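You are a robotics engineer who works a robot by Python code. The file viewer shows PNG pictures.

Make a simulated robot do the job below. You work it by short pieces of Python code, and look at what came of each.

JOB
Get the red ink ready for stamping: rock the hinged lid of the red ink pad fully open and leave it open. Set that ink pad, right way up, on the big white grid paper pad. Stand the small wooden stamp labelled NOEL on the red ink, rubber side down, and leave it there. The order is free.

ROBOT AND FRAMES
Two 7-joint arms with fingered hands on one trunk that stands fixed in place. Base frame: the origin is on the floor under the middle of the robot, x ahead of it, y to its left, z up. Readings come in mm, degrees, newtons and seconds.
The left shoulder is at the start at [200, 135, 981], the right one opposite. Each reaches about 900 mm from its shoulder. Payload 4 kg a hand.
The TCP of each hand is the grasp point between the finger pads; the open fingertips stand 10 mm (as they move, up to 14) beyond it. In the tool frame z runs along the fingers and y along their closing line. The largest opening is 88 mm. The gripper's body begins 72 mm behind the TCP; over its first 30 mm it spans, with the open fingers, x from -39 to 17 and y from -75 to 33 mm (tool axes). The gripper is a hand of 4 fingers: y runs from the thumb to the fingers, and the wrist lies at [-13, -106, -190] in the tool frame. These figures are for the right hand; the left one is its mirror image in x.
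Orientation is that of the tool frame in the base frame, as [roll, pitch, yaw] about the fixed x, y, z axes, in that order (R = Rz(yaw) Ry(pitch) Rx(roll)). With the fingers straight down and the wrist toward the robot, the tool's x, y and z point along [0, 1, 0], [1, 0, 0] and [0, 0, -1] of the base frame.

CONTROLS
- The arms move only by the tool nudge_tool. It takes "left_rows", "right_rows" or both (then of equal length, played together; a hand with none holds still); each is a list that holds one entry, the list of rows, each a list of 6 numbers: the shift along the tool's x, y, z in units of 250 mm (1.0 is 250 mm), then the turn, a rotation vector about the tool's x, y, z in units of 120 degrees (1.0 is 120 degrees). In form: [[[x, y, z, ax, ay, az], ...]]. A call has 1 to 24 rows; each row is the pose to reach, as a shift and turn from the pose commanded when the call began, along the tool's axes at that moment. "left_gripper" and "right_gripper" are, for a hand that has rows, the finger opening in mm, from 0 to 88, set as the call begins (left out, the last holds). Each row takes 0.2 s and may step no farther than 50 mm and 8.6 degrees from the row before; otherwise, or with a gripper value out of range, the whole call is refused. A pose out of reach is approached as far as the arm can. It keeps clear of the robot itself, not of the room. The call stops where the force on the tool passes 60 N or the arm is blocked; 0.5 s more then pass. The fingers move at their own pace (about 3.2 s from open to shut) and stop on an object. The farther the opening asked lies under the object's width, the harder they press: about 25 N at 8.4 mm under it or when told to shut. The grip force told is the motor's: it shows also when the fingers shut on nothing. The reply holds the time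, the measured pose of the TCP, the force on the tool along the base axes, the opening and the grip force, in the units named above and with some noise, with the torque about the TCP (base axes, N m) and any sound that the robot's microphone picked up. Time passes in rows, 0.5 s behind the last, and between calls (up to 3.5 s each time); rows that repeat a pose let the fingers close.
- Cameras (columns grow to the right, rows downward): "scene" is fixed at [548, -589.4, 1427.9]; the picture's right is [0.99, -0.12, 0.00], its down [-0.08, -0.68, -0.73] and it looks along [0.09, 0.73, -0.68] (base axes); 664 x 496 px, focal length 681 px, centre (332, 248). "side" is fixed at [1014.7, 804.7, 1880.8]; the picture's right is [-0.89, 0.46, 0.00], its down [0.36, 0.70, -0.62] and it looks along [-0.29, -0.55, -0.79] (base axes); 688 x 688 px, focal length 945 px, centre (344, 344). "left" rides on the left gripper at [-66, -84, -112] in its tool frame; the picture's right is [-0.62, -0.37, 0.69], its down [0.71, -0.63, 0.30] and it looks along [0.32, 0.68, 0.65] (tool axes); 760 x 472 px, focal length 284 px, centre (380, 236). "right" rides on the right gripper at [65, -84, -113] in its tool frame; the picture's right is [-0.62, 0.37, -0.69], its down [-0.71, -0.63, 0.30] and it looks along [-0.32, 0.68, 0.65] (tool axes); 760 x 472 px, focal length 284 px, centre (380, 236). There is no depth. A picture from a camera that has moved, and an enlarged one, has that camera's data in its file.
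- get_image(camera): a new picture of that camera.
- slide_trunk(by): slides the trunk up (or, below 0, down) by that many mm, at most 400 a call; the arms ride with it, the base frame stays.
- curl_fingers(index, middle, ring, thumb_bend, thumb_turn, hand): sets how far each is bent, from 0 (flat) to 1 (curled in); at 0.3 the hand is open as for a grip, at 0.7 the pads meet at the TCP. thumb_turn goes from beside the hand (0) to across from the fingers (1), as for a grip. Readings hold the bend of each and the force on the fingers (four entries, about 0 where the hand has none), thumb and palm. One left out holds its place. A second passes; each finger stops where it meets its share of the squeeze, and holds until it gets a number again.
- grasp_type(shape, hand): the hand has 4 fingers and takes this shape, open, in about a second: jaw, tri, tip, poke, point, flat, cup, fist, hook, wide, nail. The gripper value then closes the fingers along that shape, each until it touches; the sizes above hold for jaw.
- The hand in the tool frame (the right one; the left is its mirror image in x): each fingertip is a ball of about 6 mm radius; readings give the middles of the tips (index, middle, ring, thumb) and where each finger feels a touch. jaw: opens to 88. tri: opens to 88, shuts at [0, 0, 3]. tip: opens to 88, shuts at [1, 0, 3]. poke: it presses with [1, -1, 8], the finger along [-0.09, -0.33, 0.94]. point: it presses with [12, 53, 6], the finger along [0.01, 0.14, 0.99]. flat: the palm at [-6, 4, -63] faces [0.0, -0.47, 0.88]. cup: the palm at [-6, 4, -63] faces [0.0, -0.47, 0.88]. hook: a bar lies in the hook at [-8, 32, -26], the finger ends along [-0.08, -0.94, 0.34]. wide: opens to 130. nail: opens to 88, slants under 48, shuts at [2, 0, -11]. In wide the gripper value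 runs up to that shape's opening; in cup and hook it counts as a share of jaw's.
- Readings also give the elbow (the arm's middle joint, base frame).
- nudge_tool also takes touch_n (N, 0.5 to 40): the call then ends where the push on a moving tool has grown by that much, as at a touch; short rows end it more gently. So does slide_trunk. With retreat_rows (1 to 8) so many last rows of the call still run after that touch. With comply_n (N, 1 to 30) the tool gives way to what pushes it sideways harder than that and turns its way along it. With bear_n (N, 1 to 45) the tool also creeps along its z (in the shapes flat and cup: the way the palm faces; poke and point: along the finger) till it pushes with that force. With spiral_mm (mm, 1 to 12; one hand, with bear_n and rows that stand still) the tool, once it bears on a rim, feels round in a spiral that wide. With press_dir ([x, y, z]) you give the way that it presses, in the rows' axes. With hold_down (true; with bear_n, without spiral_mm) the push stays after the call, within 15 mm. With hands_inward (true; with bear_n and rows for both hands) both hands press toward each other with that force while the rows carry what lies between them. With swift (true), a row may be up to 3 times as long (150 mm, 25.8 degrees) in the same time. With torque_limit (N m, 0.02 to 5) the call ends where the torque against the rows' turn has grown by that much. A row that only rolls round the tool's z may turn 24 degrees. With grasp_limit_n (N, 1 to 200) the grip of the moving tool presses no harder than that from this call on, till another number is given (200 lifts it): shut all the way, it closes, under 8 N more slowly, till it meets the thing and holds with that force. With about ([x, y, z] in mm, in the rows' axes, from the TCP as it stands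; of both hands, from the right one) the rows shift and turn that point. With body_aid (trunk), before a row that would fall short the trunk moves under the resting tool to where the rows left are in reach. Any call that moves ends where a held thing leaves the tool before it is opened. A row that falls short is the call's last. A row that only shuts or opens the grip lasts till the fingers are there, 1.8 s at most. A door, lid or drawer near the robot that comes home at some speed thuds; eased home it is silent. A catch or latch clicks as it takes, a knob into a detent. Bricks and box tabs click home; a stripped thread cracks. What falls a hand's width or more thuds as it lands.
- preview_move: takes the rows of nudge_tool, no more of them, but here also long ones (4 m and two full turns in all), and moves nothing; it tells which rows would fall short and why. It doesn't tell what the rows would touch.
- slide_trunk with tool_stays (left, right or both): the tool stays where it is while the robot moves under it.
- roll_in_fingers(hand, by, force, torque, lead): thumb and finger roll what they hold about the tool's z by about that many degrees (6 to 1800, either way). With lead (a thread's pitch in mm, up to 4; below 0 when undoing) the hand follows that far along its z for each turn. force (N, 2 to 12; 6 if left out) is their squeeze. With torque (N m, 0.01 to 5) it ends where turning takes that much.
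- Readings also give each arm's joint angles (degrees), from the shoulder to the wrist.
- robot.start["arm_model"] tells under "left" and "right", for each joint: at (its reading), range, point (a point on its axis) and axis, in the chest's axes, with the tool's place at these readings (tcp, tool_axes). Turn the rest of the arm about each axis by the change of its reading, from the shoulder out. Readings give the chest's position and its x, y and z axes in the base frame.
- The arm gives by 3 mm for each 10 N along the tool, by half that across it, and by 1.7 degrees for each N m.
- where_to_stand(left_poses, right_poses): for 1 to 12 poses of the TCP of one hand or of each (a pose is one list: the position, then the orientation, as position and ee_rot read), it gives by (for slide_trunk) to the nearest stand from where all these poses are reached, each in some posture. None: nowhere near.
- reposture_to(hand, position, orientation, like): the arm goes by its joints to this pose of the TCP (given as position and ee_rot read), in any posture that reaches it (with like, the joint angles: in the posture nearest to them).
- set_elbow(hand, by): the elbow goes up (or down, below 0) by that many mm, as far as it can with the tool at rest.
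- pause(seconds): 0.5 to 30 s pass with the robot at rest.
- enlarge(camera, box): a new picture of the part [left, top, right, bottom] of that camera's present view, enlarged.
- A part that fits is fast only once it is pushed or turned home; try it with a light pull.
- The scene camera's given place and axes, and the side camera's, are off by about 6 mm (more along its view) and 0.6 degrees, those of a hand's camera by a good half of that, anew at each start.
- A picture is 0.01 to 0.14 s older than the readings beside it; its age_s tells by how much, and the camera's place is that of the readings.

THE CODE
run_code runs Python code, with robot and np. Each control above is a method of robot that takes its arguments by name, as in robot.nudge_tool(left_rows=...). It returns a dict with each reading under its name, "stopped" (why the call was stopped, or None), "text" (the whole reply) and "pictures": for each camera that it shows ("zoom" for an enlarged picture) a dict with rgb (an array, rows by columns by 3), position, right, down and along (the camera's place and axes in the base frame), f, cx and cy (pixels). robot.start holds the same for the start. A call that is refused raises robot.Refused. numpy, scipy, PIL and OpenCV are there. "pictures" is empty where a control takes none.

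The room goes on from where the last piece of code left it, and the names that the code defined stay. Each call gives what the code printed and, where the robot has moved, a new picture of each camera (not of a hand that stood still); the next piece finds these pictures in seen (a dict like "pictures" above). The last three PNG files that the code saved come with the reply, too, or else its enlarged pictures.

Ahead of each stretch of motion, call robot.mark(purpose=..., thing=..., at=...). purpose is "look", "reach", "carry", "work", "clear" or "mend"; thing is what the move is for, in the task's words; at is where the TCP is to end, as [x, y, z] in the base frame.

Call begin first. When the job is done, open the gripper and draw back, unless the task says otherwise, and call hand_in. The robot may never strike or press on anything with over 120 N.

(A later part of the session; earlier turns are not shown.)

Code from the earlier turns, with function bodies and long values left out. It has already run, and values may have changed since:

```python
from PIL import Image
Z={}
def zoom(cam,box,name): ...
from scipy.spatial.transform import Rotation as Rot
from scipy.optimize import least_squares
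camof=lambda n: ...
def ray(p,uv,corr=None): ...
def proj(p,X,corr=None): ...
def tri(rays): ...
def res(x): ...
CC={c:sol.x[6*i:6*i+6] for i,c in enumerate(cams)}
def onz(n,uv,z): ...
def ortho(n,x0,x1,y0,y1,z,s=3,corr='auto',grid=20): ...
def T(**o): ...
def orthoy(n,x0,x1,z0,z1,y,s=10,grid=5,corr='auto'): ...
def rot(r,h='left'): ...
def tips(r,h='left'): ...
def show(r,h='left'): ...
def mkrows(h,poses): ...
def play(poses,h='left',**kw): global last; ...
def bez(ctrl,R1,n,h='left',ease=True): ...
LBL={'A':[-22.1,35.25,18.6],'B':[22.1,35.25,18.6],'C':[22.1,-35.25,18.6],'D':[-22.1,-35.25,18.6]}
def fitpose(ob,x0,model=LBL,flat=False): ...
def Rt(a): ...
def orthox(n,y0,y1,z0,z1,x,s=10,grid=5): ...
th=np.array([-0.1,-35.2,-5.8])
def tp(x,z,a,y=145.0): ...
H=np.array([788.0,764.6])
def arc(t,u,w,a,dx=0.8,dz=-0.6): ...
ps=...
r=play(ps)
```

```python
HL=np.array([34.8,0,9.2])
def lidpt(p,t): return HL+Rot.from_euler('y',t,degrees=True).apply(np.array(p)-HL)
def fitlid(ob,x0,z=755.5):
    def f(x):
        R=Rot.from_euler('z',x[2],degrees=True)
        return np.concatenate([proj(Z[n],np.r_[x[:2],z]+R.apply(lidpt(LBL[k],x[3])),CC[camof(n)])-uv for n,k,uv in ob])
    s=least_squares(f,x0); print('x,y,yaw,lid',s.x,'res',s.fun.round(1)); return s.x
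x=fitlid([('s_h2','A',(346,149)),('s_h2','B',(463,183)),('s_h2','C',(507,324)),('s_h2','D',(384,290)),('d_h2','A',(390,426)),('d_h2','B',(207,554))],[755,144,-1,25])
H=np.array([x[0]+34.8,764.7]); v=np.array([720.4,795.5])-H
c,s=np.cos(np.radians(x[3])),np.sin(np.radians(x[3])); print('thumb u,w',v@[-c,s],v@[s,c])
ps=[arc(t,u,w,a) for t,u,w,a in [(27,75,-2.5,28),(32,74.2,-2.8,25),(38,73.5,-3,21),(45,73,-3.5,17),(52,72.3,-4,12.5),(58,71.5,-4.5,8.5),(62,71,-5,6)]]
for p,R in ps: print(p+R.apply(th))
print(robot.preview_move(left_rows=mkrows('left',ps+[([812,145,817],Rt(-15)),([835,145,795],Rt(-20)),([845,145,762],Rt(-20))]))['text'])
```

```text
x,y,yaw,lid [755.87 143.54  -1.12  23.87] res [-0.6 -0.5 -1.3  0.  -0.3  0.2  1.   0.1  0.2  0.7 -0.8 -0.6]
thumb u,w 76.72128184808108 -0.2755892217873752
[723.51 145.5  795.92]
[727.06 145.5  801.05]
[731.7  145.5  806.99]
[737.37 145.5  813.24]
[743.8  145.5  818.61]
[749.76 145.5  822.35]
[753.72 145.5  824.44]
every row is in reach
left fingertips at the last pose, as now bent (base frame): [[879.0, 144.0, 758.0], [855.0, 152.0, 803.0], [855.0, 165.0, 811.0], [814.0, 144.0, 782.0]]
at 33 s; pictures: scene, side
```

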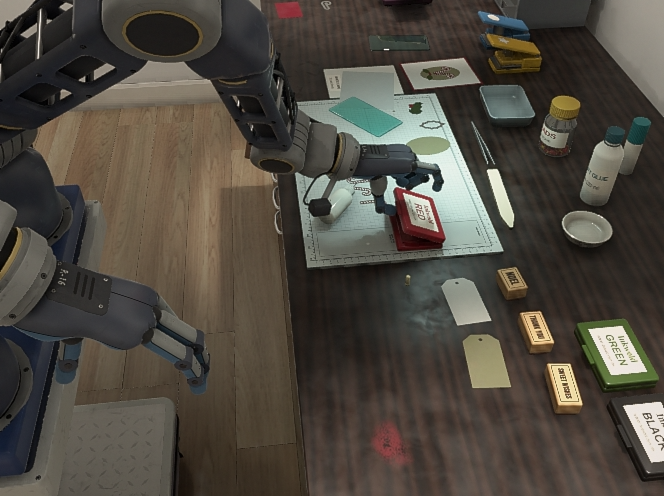

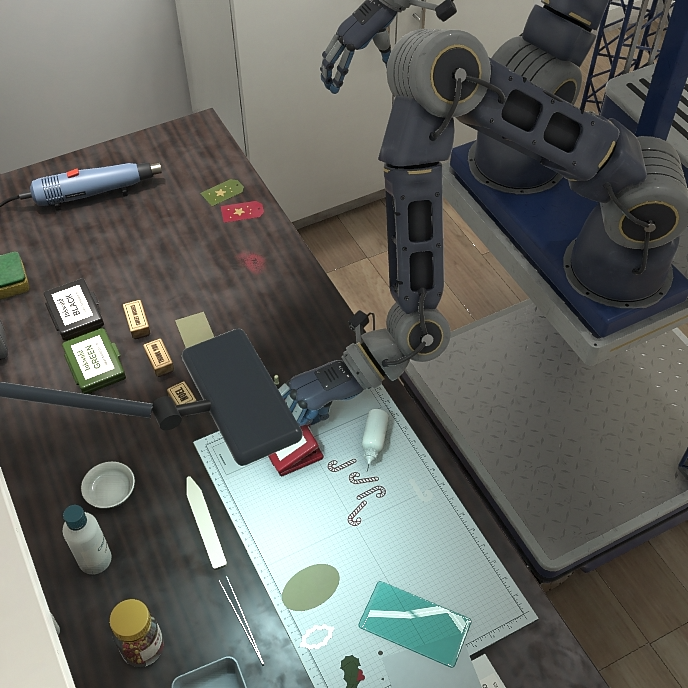

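```python
th58=np.array([-0.6,-34.6,-5.5]); th36=np.array([-0.6,-24.4,-10.7])
ps=[]
for i,(t,u,w,a) in enumerate([(28,76.2,-0.4,28.5),(33,75.7,-0.6,26),(38.5,75.2,-0.8,23),(44,74.8,-1,19),(49.5,74.6,-1,14.5),(55,74.5,-1,9.5),(60.5,74.5,-1,4.5),(66,74.5,-1,-0.5),(71,74.5,-1,-5),(76,74.5,-1,-9),(81,74.5,-1,-12.5),(85.5,74.5,-1,-15),(89,74.5,-1,-16.5),(92,74.5,-1,-17.5)]):
    k=min(1,(i+1)/4); th=th58*(1-k)+th36*k
    ps.append(arc(t,u,w,a,dx=0.6,dz=-1.2))
print(ps[-1][0], ps[-1][0]+ps[-1][1].apply([13,-106,-190]))
robot.mark(purpose='work',thing='lid of the red ink pad',at=[float(v) for v in ps[-1][0]])
r=play(ps,left_gripper=36); show(r); print([l for l in r['text'].split('\n') if 'sound' in l or 'hear' in l])
zoom('left',[300,180,560,440],'l_h2')
zoom('scene',[370,140,510,260],'s_h2')
zoom('side',[230,370,350,490],'d_h2')
```

```text
[812.92 146.1  820.45] [ 768.96  159.1  1033.53]
stopped None t 36.7
  left_position [811.8, 144.6, 823.4]
  left_ee_rot [-162.5, -0.1, 89.9]
  left_ft_force [-0.1, -0.4, -0.1]
  left_ft_torque [-0.05, -0.04, 0.03]
  left_gripper_width 34.8
  left_gripper_force 0.1
  left_shape nail
  left_bend [0.62, 0.93, 0.95, 0.42, 1.0]
  left_finger forces [0.0, 0.1, 0.1, 0.0, 0.0, 0.1]
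  left_fingertips [[-1.2, 24.3, -10.1], [8.2, -3.4, -40.1], [20.9, -6.0, -46.4], [-0.8, -23.6, -11.3]]
  left_joint angles [26.8, 54.5, 43.0, 79.8, -50.6, 43.6, 30.2]
  left_elbow [487.3, 252.3, 1165.9]
  left joints allow a turn about the tool's z of [80.0, -100.0]
  tips [[838.0, 143.4, 825.7], [820.6, 152.7, 862.7], [820.1, 165.4, 869.5], [792.7, 143.8, 841.3]]
[]
l_h2 (472, 760, 3) {'position': array([765.7,  79.6, 956.5]), 'right': array([-0.56, -0.62, -0.55]), 'down': array([-0.69,  0.72, -0.1 ]), 'along': array([ 0.46,  0.33, -0.83]), 'f': 514.9, 'cx': 289.2, 'cy': 101.7, 'age_s': 0.024}
s_h2 (496, 664, 3) {'position': array([ 548. , -589.4, 1427.9]), 'right': array([ 0.99, -0.12,  0.  ]), 'down': array([-0.08, -0.68, -0.73]), 'along': array([ 0.09,  0.73, -0.68]), 'f': 2816.3, 'cx': -114.4, 'cy': 446.4, 'age_s': 0.016}
d_h2 (688, 688, 3) {'position': array([1014.7,  804.7, 1880.8]), 'right': array([-0.89,  0.46,  0.  ]), 'down': array([ 0.36,  0.7 , -0.62]), 'along': array([-0.29, -0.55, -0.79]), 'f': 5418.8, 'cx': 653.6, 'cy': -149.1, 'age_s': 0.026}
at 37 s; pictures: scene, left, side, l_h2.png, s_h2.png, d_h2.png
```

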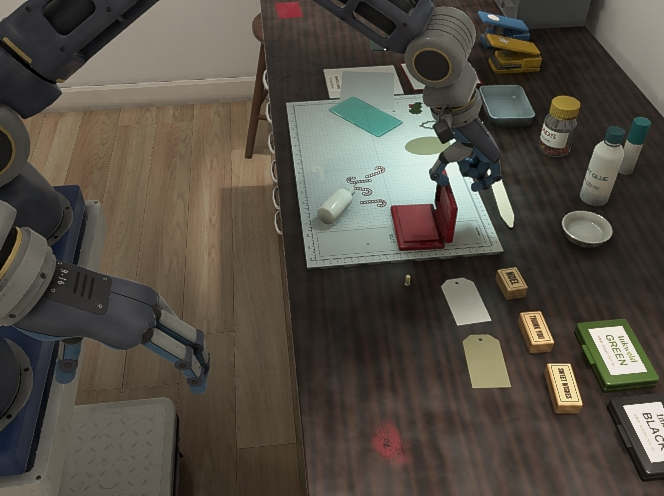

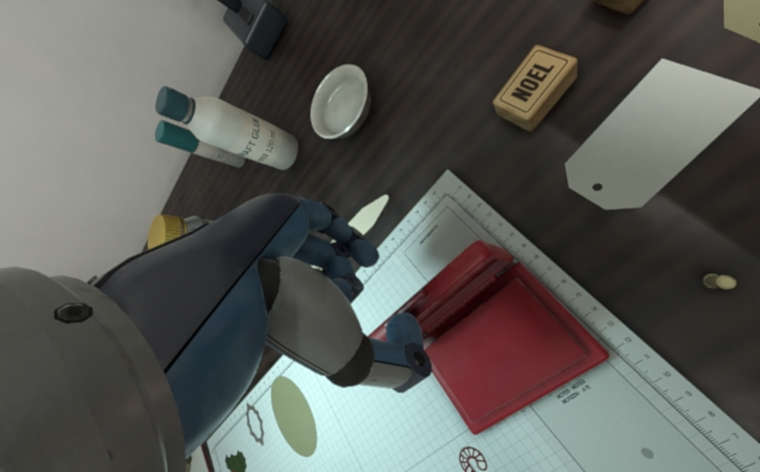

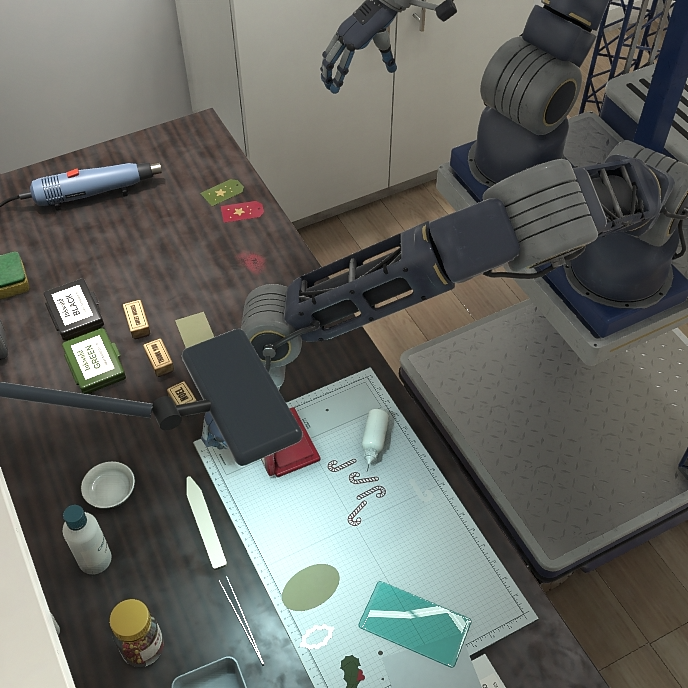

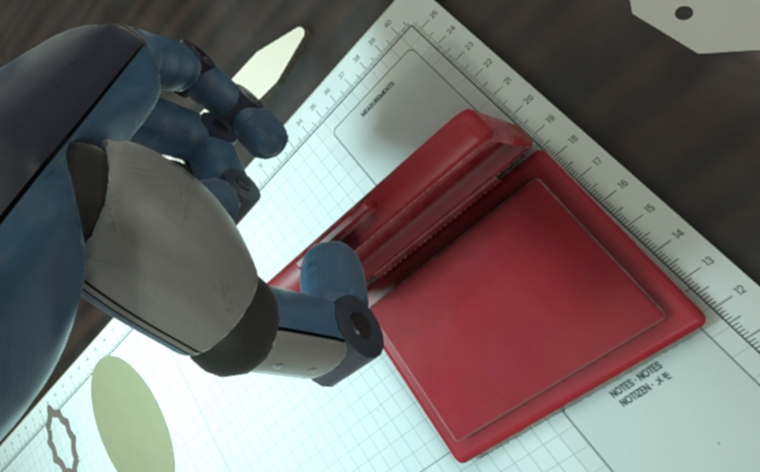

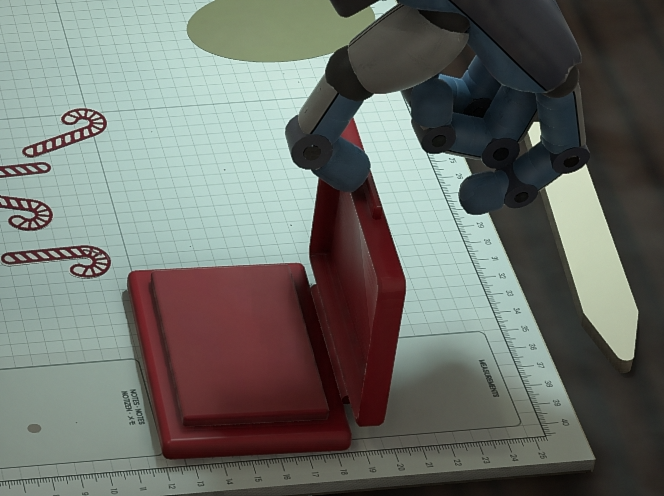

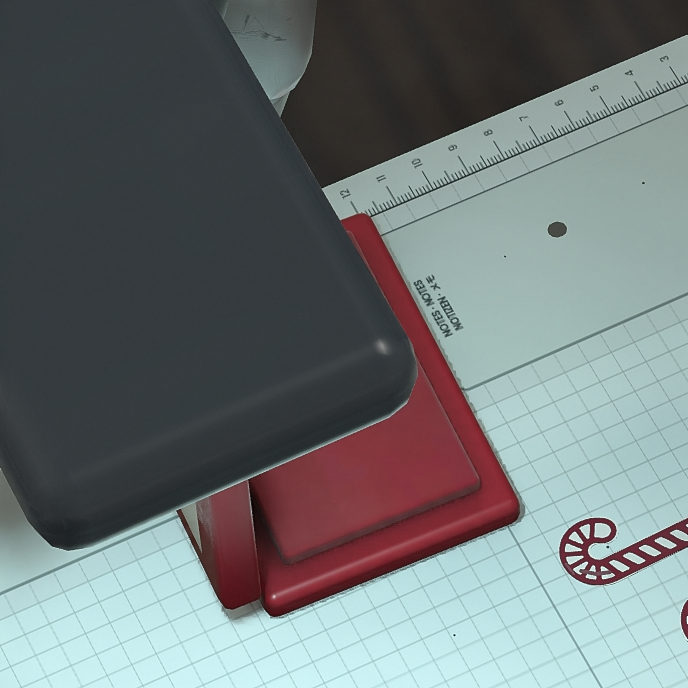

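```python
i1=T(l_h2=(540,181),s_h2=(329,409));i2=T(l_h2=(665,316),s_h2=(187,418));i3=T(l_h2=(458,441),s_h2=(153,268),d_h2=(481,485));i4=T(s_h2=(287,263),d_h2=(283,558))
for i in (i1,i2,i3,i4): print(i)
ic=np.mean([i[0] for i in (i1,i2,i3,i4)],0); print(ic)
zoom('left',[470,30,600,145],'l_noel3')
H=np.array([ic[0]+34.8,764.7]); th=np.array([-0.8,-23.6,-11.3])
ps=[arc(t,u,w,a,dx=0.6,dz=-1.0) for t,u,w,a in [(95,75,-1.5,-16),(101,74,-3,-14),(108,73,-4.5,-11.5),(115,72,-5.5,-9),(121,71.5,-6,-7),(125,71.5,-6,-5.5)]]
robot.mark(purpose='work',thing='lid of the red ink pad',at=[float(v) for v in ps[-1][0]])
r=play(ps); show(r); print([l for l in r['text'].split('\n') if 'sound' in l or 'hear' in l])
zoom('left',[340,200,620,472],'l_h3')
zoom('scene',[370,140,510,260],'s_h3')
zoom('side',[230,370,350,490],'d_h3')
```

```text
(array([781.  , 101.68, 770.57]), [1.3, 1.3])
(array([732.26, 104.38, 769.55]), [0.9, 0.9])
(array([735.83, 184.84, 768.34]), [1.5, 1.1, 0.8])
(array([786.4 , 182.31, 768.75]), [0.5, 0.5])
[758.87 143.3  769.3 ]
l_noel3 (472, 760, 3) {'position': array([765.7,  79.6, 956.5]), 'right': array([-0.56, -0.62, -0.55]), 'down': array([-0.69,  0.72, -0.1 ]), 'along': array([ 0.46,  0.33, -0.83]), 'f': 1164.0, 'cx': -256.2, 'cy': 845.5, 'age_s': 0.024}
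stopped None t 38.2
  left_position [853.0, 145.4, 816.3]
  left_ee_rot [-174.4, 0.3, 89.9]
  left_ft_force [-0.9, -0.2, -1.0]
  left_ft_torque [0.0, 0.02, 0.01]
  left_gripper_width 34.8
  left_gripper_force 0.1
  left_shape nail
  left_bend [0.62, 0.93, 0.95, 0.42, 1.0]
  left_finger forces [0.1, 0.0, 0.0, 0.1, 0.0, 0.0]
  left_fingertips [[-1.2, 24.3, -10.1], [8.2, -3.4, -40.1], [20.9, -6.0, -46.4], [-0.8, -23.6, -11.3]]
  left_joint angles [25.0, 54.8, 38.6, 81.0, -60.4, 29.7, 39.5]
  left_elbow [491.1, 245.8, 1164.0]
  left joints allow a turn about the tool's z of [80.0, -100.0]
  tips [[878.2, 144.2, 824.0], [853.5, 153.8, 856.5], [851.6, 166.5, 863.0], [830.6, 144.7, 829.9]]
[]
l_h3 (472, 760, 3) {'position': array([779.7,  80.8, 937.2]), 'right': array([-0.44, -0.62, -0.65]), 'down': array([-0.66,  0.71, -0.24]), 'along': array([ 0.62,  0.32, -0.72]), 'f': 492.1, 'cx': 206.5, 'cy': 62.5, 'age_s': 0.048}
s_h3 (496, 664, 3) {'position': array([ 548. , -589.4, 1427.9]), 'right': array([ 0.99, -0.12,  0.  ]), 'down': array([-0.08, -0.68, -0.73]), 'along': array([ 0.09,  0.73, -0.68]), 'f': 2816.3, 'cx': -114.4, 'cy': 446.4, 'age_s': 0.039}
d_h3 (688, 688, 3) {'position': array([1014.7,  804.7, 1880.8]), 'right': array([-0.89,  0.46,  0.  ]), 'down': array([ 0.36,  0.7 , -0.62]), 'along': array([-0.29, -0.55, -0.79]), 'f': 5418.8, 'cx': 653.6, 'cy': -149.1, 'age_s': 0.049}
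at 38 s; pictures: scene, left, side, l_h3.png, s_h3.png, d_h3.png
```

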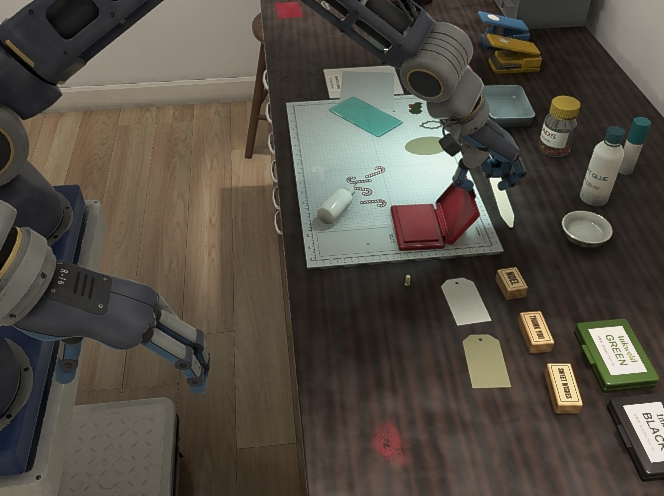

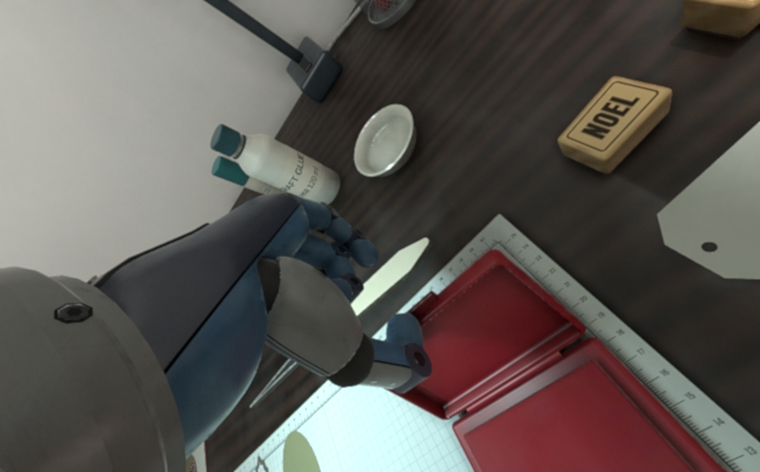

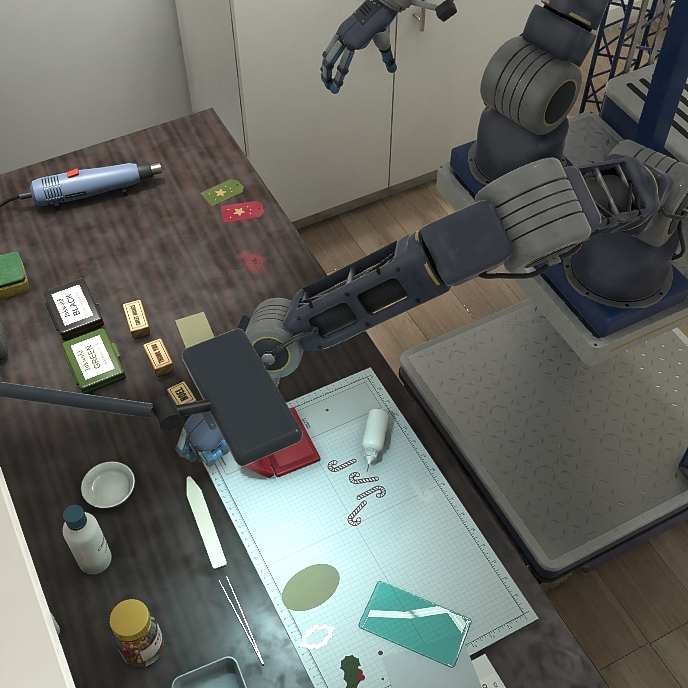

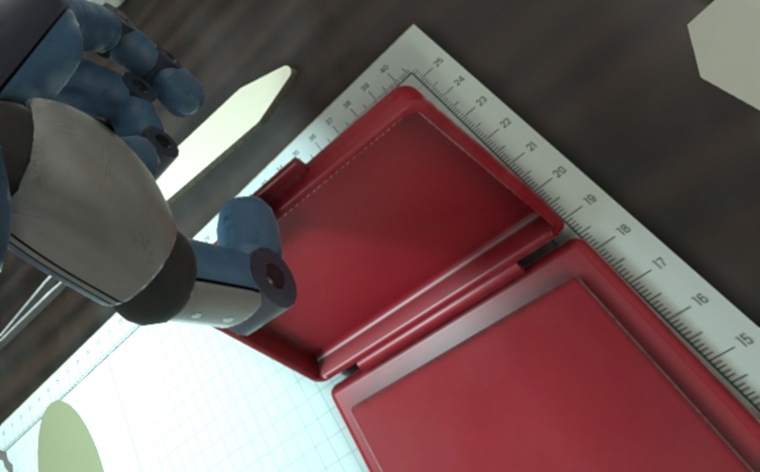

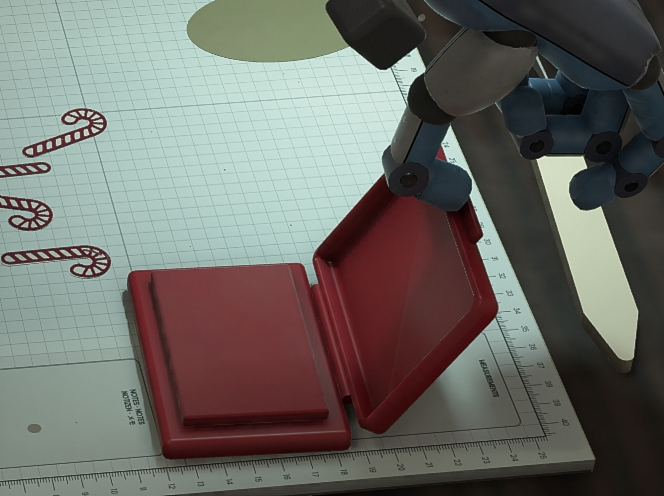

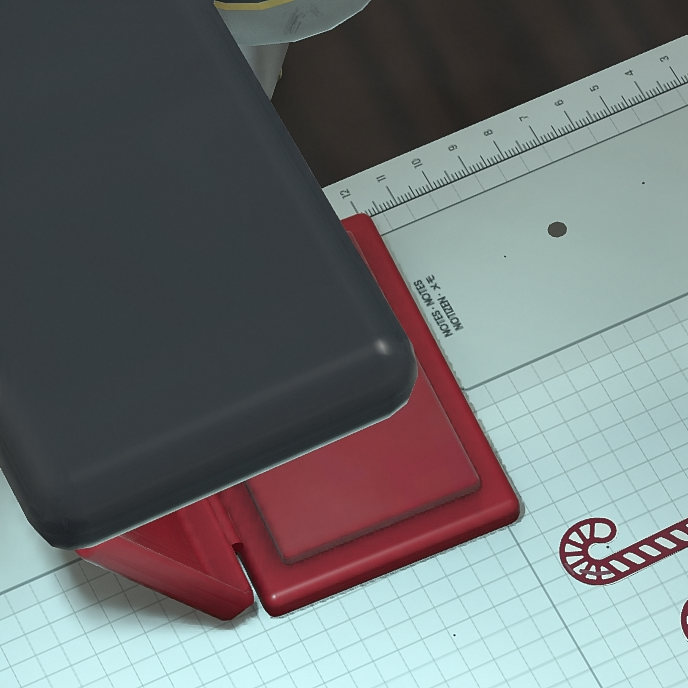

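```python
zoom('left',[540,55,690,190],'l_noel4')
ps=[arc(t,u,w,a,dx=0.6,dz=-0.8) for t,u,w,a in [(129,73.5,-4.5,-4),(136,73,-5,-1.5),(144,72.5,-5.5,1),(152,72,-5.8,3.5),(158.5,72,-5.8,5),(163,72,-5.8,6)]]
robot.mark(purpose='work',thing='lid of the red ink pad',at=[float(v) for v in arc(180,72,-5.8,6)[0]])
r=play(ps); show(r); print([l for l in r['text'].split('\n') if 'sound' in l or 'hear' in l])
zoom('left',[340,200,620,472],'l_h3')
zoom('scene',[380,150,520,270],'s_h3')
zoom('side',[220,380,340,500],'d_h3')
```

```text
l_noel4 (472, 760, 3) {'position': array([779.7,  80.8, 937.2]), 'right': array([-0.44, -0.62, -0.65]), 'down': array([-0.66,  0.71, -0.24]), 'along': array([ 0.62,  0.32, -0.72]), 'f': 991.6, 'cx': -441.6, 'cy': 632.8, 'age_s': 0.048}
stopped None t 39.9
  left_position [885.0, 143.9, 785.4]
  left_ee_rot [173.9, 0.2, 89.7]
  left_ft_force [-0.2, -0.9, 0.3]
  left_ft_torque [0.02, -0.02, 0.01]
  left_gripper_width 35.0
  left_gripper_force 0.1
  left_shape nail
  left_bend [0.62, 0.93, 0.95, 0.43, 1.0]
  left_finger forces [0.0, 0.0, 0.0, 0.0, 0.2, 0.0]
  left_fingertips [[-1.2, 24.3, -10.1], [8.2, -3.4, -40.1], [20.9, -6.0, -46.4], [-0.8, -23.6, -11.3]]
  left_joint angles [9.6, 53.8, 11.5, 82.6, -79.1, 4.7, 70.7]
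  left_elbow [509.3, 180.3, 1160.9]
  left joints allow a turn about the tool's z of [0.0, -100.0]
  tips [[908.1, 142.6, 798.0], [877.4, 152.3, 824.9], [874.2, 165.0, 830.8], [860.3, 143.3, 794.1]]
[]
l_h3 (472, 760, 3) {'position': array([789.4,  80.4, 889. ]), 'right': array([-0.29, -0.62, -0.73]), 'down': array([-0.59,  0.72, -0.37]), 'along': array([ 0.75,  0.32, -0.58]), 'f': 492.1, 'cx': 206.5, 'cy': 62.5, 'age_s': 0.031}
s_h3 (496, 664, 3) {'position': array([ 548. , -589.4, 1427.9]), 'right': array([ 0.99, -0.12,  0.  ]), 'down': array([-0.08, -0.68, -0.73]), 'along': array([ 0.09,  0.73, -0.68]), 'f': 2816.3, 'cx': -155.7, 'cy': 405.1, 'age_s': 0.022}
d_h3 (688, 688, 3) {'position': array([1014.7,  804.7, 1880.8]), 'right': array([-0.89,  0.46,  0.  ]), 'down': array([ 0.36,  0.7 , -0.62]), 'along': array([-0.29, -0.55, -0.79]), 'f': 5418.8, 'cx': 710.9, 'cy': -206.4, 'age_s': 0.032}
at 40 s; pictures: scene, left, side, l_h3.png, s_h3.png, d_h3.png
```

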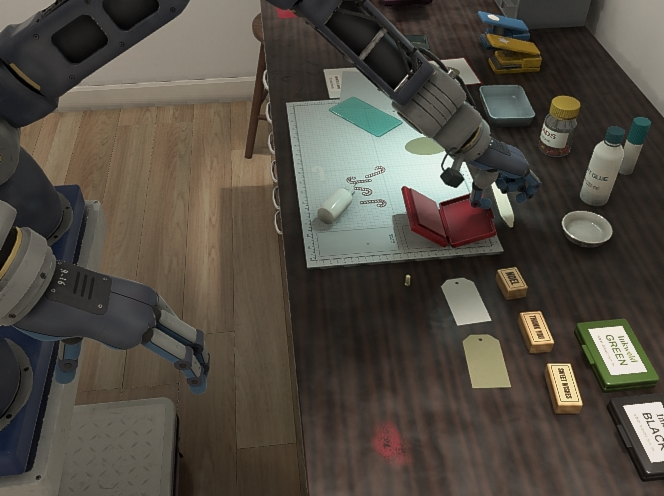

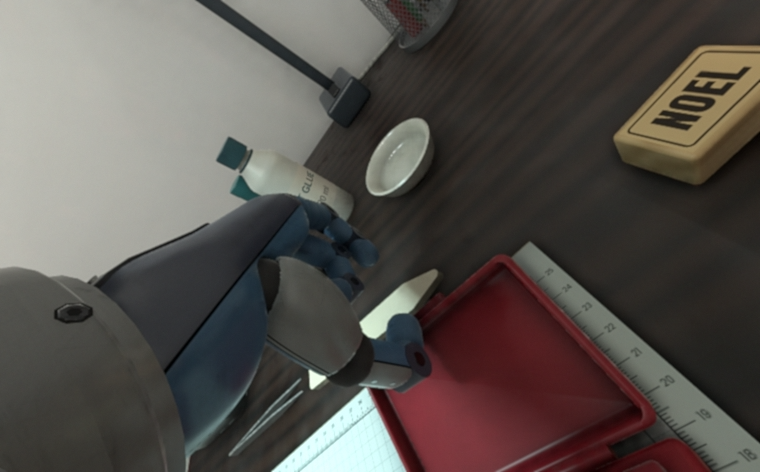

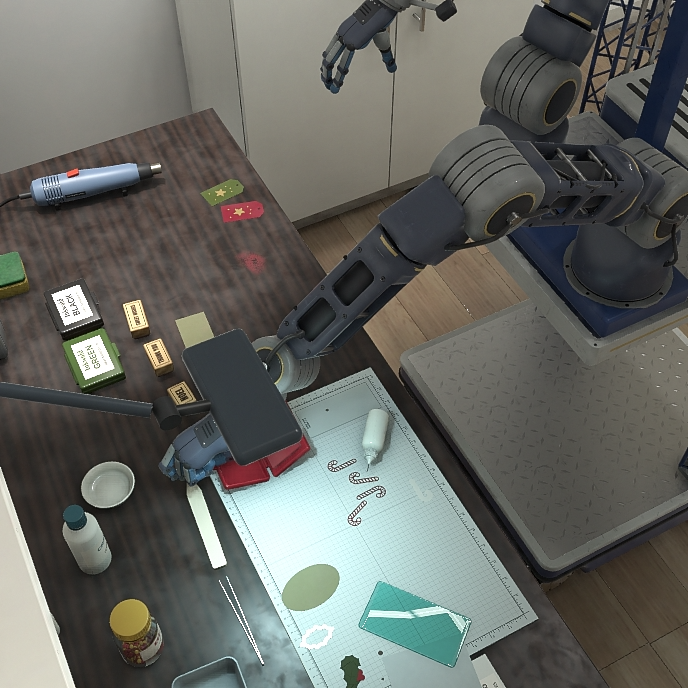

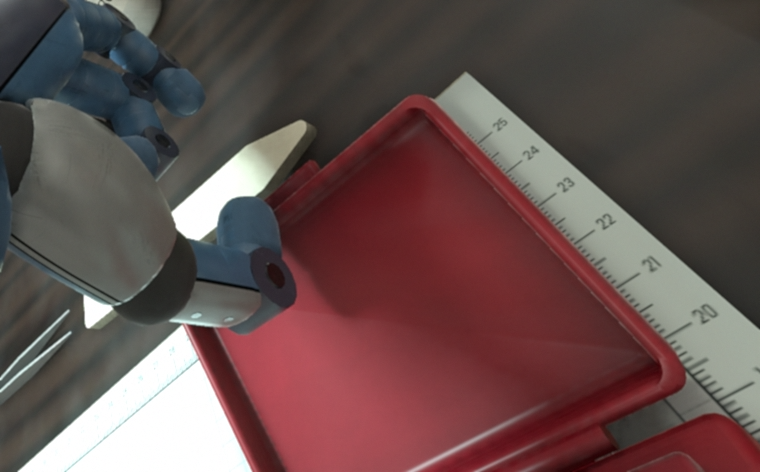

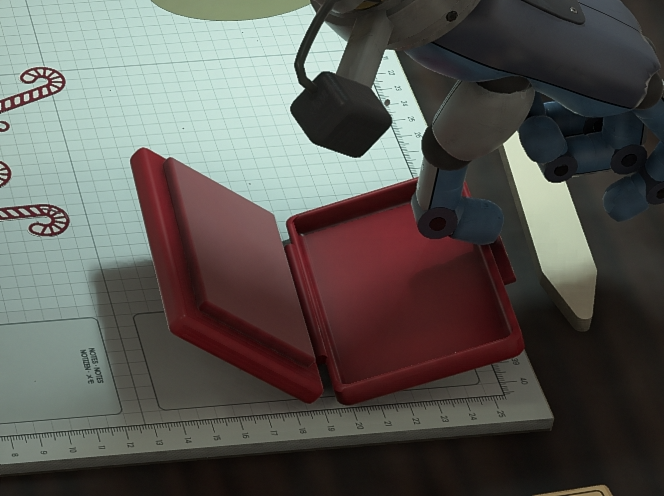

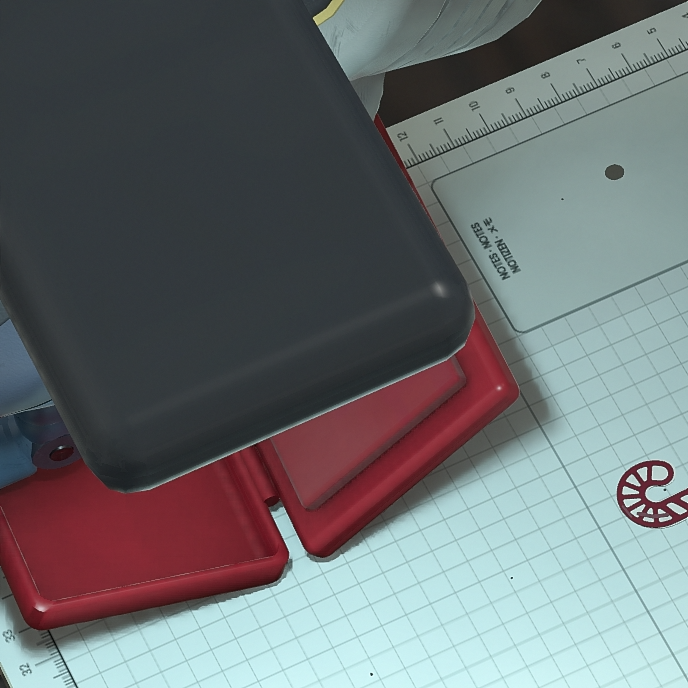

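```python
INK={'fm':[-24.8,-40,13.8],'fp':[-24.8,40,13.8],'bm':[24.8,-40,13.8],'bp':[24.8,40,13.8]}
b,bR=fitpose([('s_h3','fm',(208,300)),('s_h3','fp',(168,158)),('s_h3','bm',(315,361)),('s_h3','bp',(274,216)),('d_h3','fp',(464,382)),('d_h3','bp',(310,509))],[765,143,775],model=INK)
tabm=T(l_h3=(311,161),s_h3=(515,277)); print('tab -y corner',tabm)
print('inner front -y',T(l_h3=(420,107),s_h3=(516,336)))
print('inner back -y',T(l_h3=(668,374),s_h3=(340,386)))
print('inner back +y',T(d_h3=(275,555),s_h3=(296,221)))
Image.fromarray(np.vstack([orthoy('s_h3',720,880,745,820,96,s=7,grid=10),orthoy('d_h3',720,880,745,820,189,s=7,grid=10)])).save('o2.png')
```

```text
fit [765.21 143.16 775.3 ] [-0.54 35.9  -2.36] res [-0.8  1.1 -0.6 -0.1  0.3 -1.7 -3.8 -0.2 -2.2  0.7 -1.  -0.3 -0.   0. ]
tab -y corner (array([867.46, 125.32, 781.89]), [0.8, 0.8])
inner front -y (array([857.81,  94.17, 782.63]), [1.3, 1.3])
inner back -y (array([799.38,  96.13, 764.98]), [0.6, 0.6])
inner back +y (array([805.96, 185.9 , 764.31]), [0.1, 0.1])
at 40 s; pictures: o2.png
```

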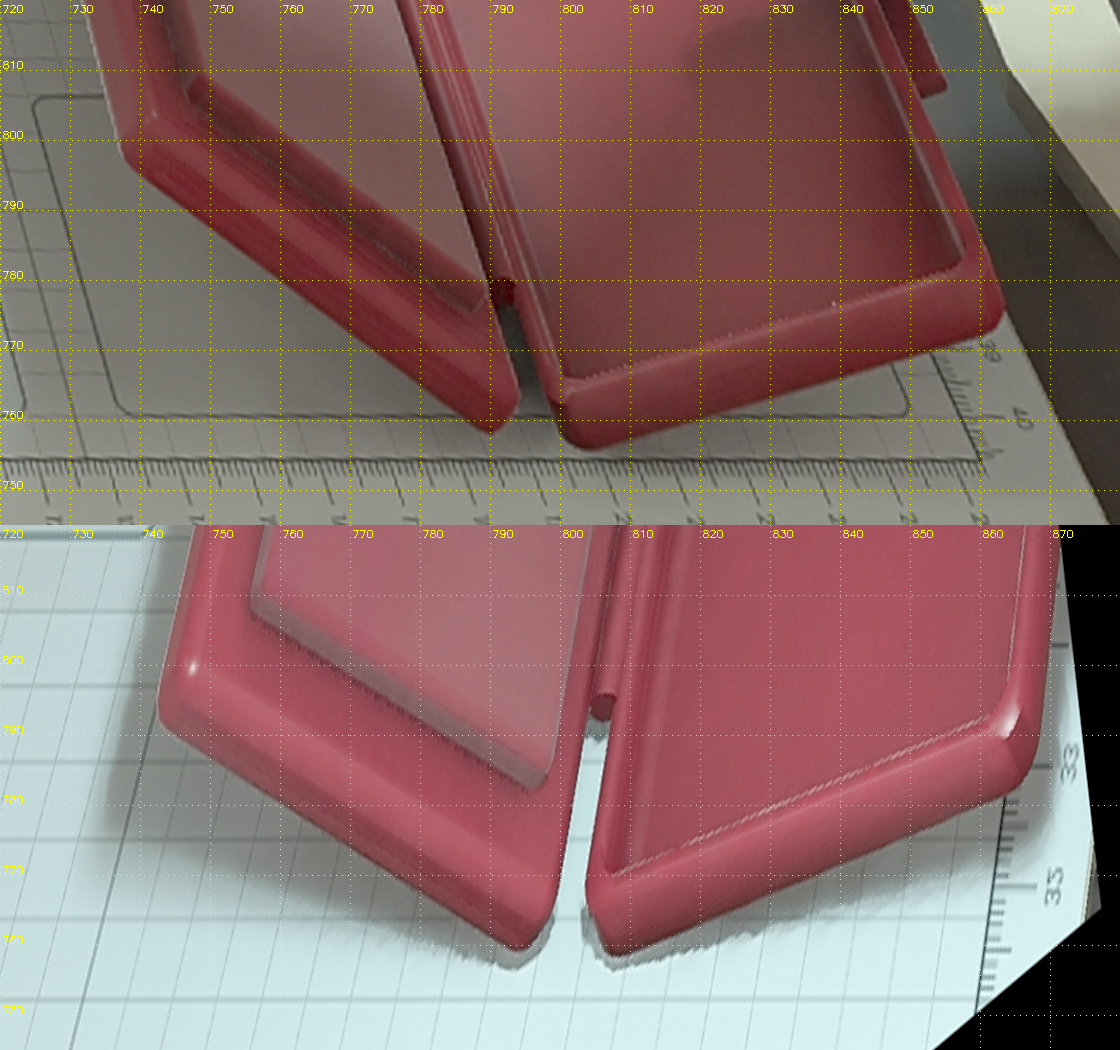

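```python
def onplane(p,uv,corr,p0,n):
    o,d=ray(p,uv,corr); return o+d*((np.array(p0)-o)@n)/(d@n)
nrm=Rot.from_euler('z',-2.5,degrees=True).apply([0,1,0])
def ang(p,c,a,b_):
    A=onplane(p,a,c,[797,96.5,765],nrm);B=onplane(p,b_,c,[797,96.5,765],nrm); d=B-A
    return 180-np.degrees(np.arctan2(d[2],np.hypot(*d[:2]))),np.linalg.norm(d)
print('before scene',ang(Z['s_h2'],CC['scene'],(366,416),(483,304)))
pl=dict(Z['l_noel4']); pl.update(f=492.1,cx=206.5,cy=62.5)
print('before left',ang(pl,CC['left'],(552,226),(415,110)))
print('now scene',ang(Z['s_h3'],CC['scene'],(340,386),(516,336)),'left',ang(Z['l_h3'],CC['left'],(668,374),(420,107)))
a=zoom('scene',[395,175,505,257],'s_c0')['rgb']
r=robot.pause(seconds=3); print(r['left_mean force'],r['left_finger forces'],r['left_position'])
b2=zoom('scene',[395,175,505,257],'s_c1')['rgb']
Image.fromarray(np.clip(128+3*(a.astype(int)-b2),0,255).astype(np.uint8)).save('o1.png')
```

```text
before scene (np.float64(124.868272298475), np.float64(58.98540735651103))
before left (np.float64(122.0954158428989), np.float64(57.260850630034476))
now scene (np.float64(161.82099509909358), np.float64(61.67614172848899)) left (np.float64(162.2597756643194), np.float64(60.31410875938623))
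s_c0 (496, 664, 3) {'position': array([ 548. , -589.4, 1427.9]), 'right': array([ 0.99, -0.12,  0.  ]), 'down': array([-0.08, -0.68, -0.73]), 'along': array([ 0.09,  0.73, -0.68]), 'f': 4113.0, 'cx': -380.3, 'cy': 441.2, 'age_s': 0.022}
[-0.1, 0.16, 0.16] [0.0, 0.1, 0.1, 0.1, 0.2, 0.1] [886.1, 145.6, 784.1]
s_c1 (496, 664, 3) {'position': array([ 548. , -589.4, 1427.9]), 'right': array([ 0.99, -0.12,  0.  ]), 'down': array([-0.08, -0.68, -0.73]), 'along': array([ 0.09,  0.73, -0.68]), 'f': 4113.0, 'cx': -380.3, 'cy': 441.2, 'age_s': 0.022}
at 43 s; pictures: scene, side, s_c0.png, s_c1.png, o1.png
```

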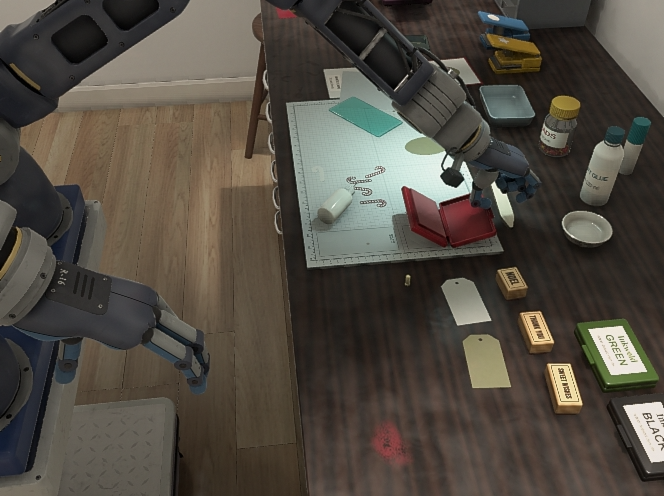

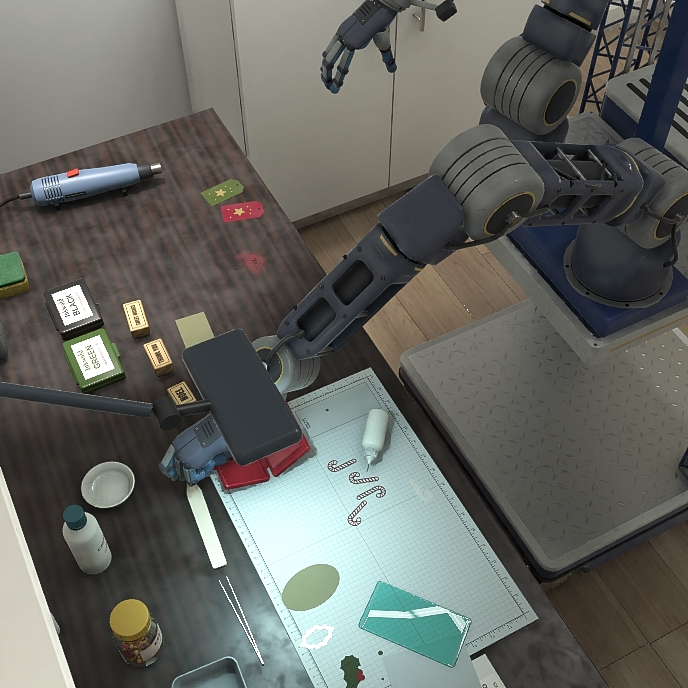

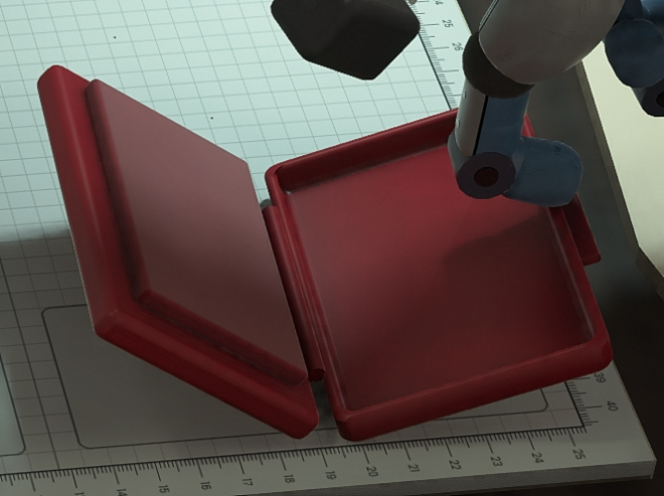

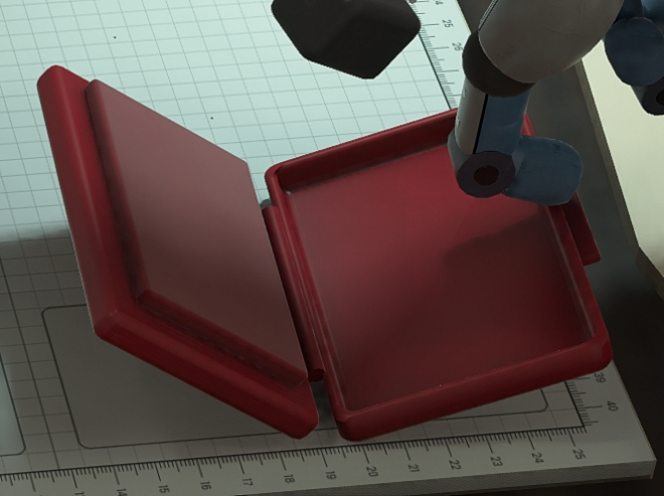

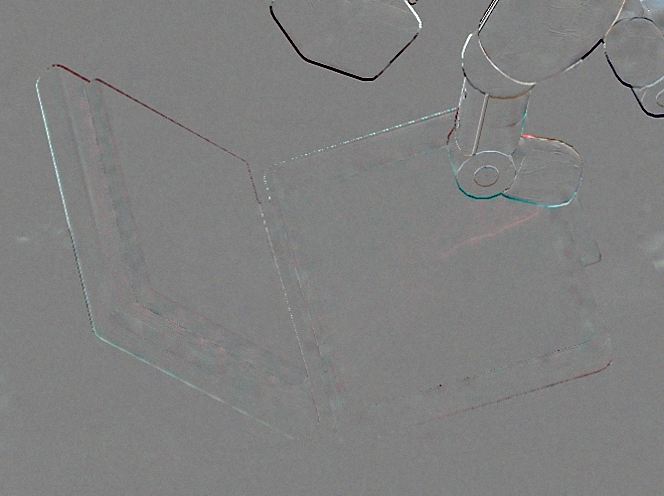

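```python
ps=[arc(t,u,w,a,dx=0.3,dz=-0.6) for t,u,w,a in [(159,72.3,-5.8,5.5),(153,72.5,-5.8,4.8),(146,72.8,-5.6,4),(139,73,-5.4,3),(133,73.2,-5.2,2),(128.5,73.4,-5,1.2),(125,73.6,-5,0.6),(122,75,-5,0),(118.5,81,-5,0),(115.5,88,-5,0)]]
robot.mark(purpose='mend',thing='red ink pad',at=[float(v) for v in ps[-1][0]])
r=play(ps); show(r); print([l for l in r['text'].split('\n') if 'sound' in l or 'hear' in l])
zoom('scene',[370,140,510,260],'s_h4')
zoom('left',[340,200,620,472],'l_h4')
zoom('left',[520,60,660,185],'l_noel5')
```

```text
stopped None t 45.2
  left_position [850.1, 145.8, 836.1]
  left_ee_rot [-179.9, 0.1, 89.9]
  left_ft_force [0.1, -0.6, -0.8]
  left_ft_torque [0.03, -0.01, -0.02]
  left_gripper_width 35.0
  left_gripper_force 0.1
  left_shape nail
  left_bend [0.62, 0.93, 0.95, 0.43, 1.0]
  left_finger forces [0.0, 0.0, 0.0, 0.1, 0.1, 0.0]
  left_fingertips [[-1.2, 24.3, -10.1], [8.2, -3.4, -40.1], [20.9, -6.0, -46.4], [-0.8, -23.6, -11.3]]
  left_joint angles [23.3, 49.1, 33.0, 86.9, -64.4, 21.1, 47.4]
  left_elbow [476.0, 234.5, 1192.0]
  left joints allow a turn about the tool's z of [90.0, -110.0]
  tips [[874.4, 144.6, 846.2], [846.8, 154.1, 876.2], [844.2, 166.8, 882.5], [826.5, 145.1, 847.4]]
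[]
s_h4 (496, 664, 3) {'position': array([ 548. , -589.4, 1427.9]), 'right': array([ 0.99, -0.12,  0.  ]), 'down': array([-0.08, -0.68, -0.73]), 'along': array([ 0.09,  0.73, -0.68]), 'f': 2816.3, 'cx': -114.4, 'cy': 446.4, 'age_s': 0.022}
l_h4 (472, 760, 3) {'position': array([765.1,  80.2, 950.6]), 'right': array([-0.37, -0.62, -0.69]), 'down': array([-0.63,  0.72, -0.3 ]), 'along': array([ 0.68,  0.32, -0.65]), 'f': 492.1, 'cx': 206.5, 'cy': 62.5, 'age_s': 0.03}
l_noel5 (472, 760, 3) {'position': array([765.1,  80.2, 950.6]), 'right': array([-0.37, -0.62, -0.69]), 'down': array([-0.63,  0.72, -0.3 ]), 'along': array([ 0.68,  0.32, -0.65]), 'f': 1070.9, 'cx': -413.0, 'cy': 664.6, 'age_s': 0.03}
at 45 s; pictures: scene, left, side, s_h4.png, l_h4.png, l_noel5.png
```

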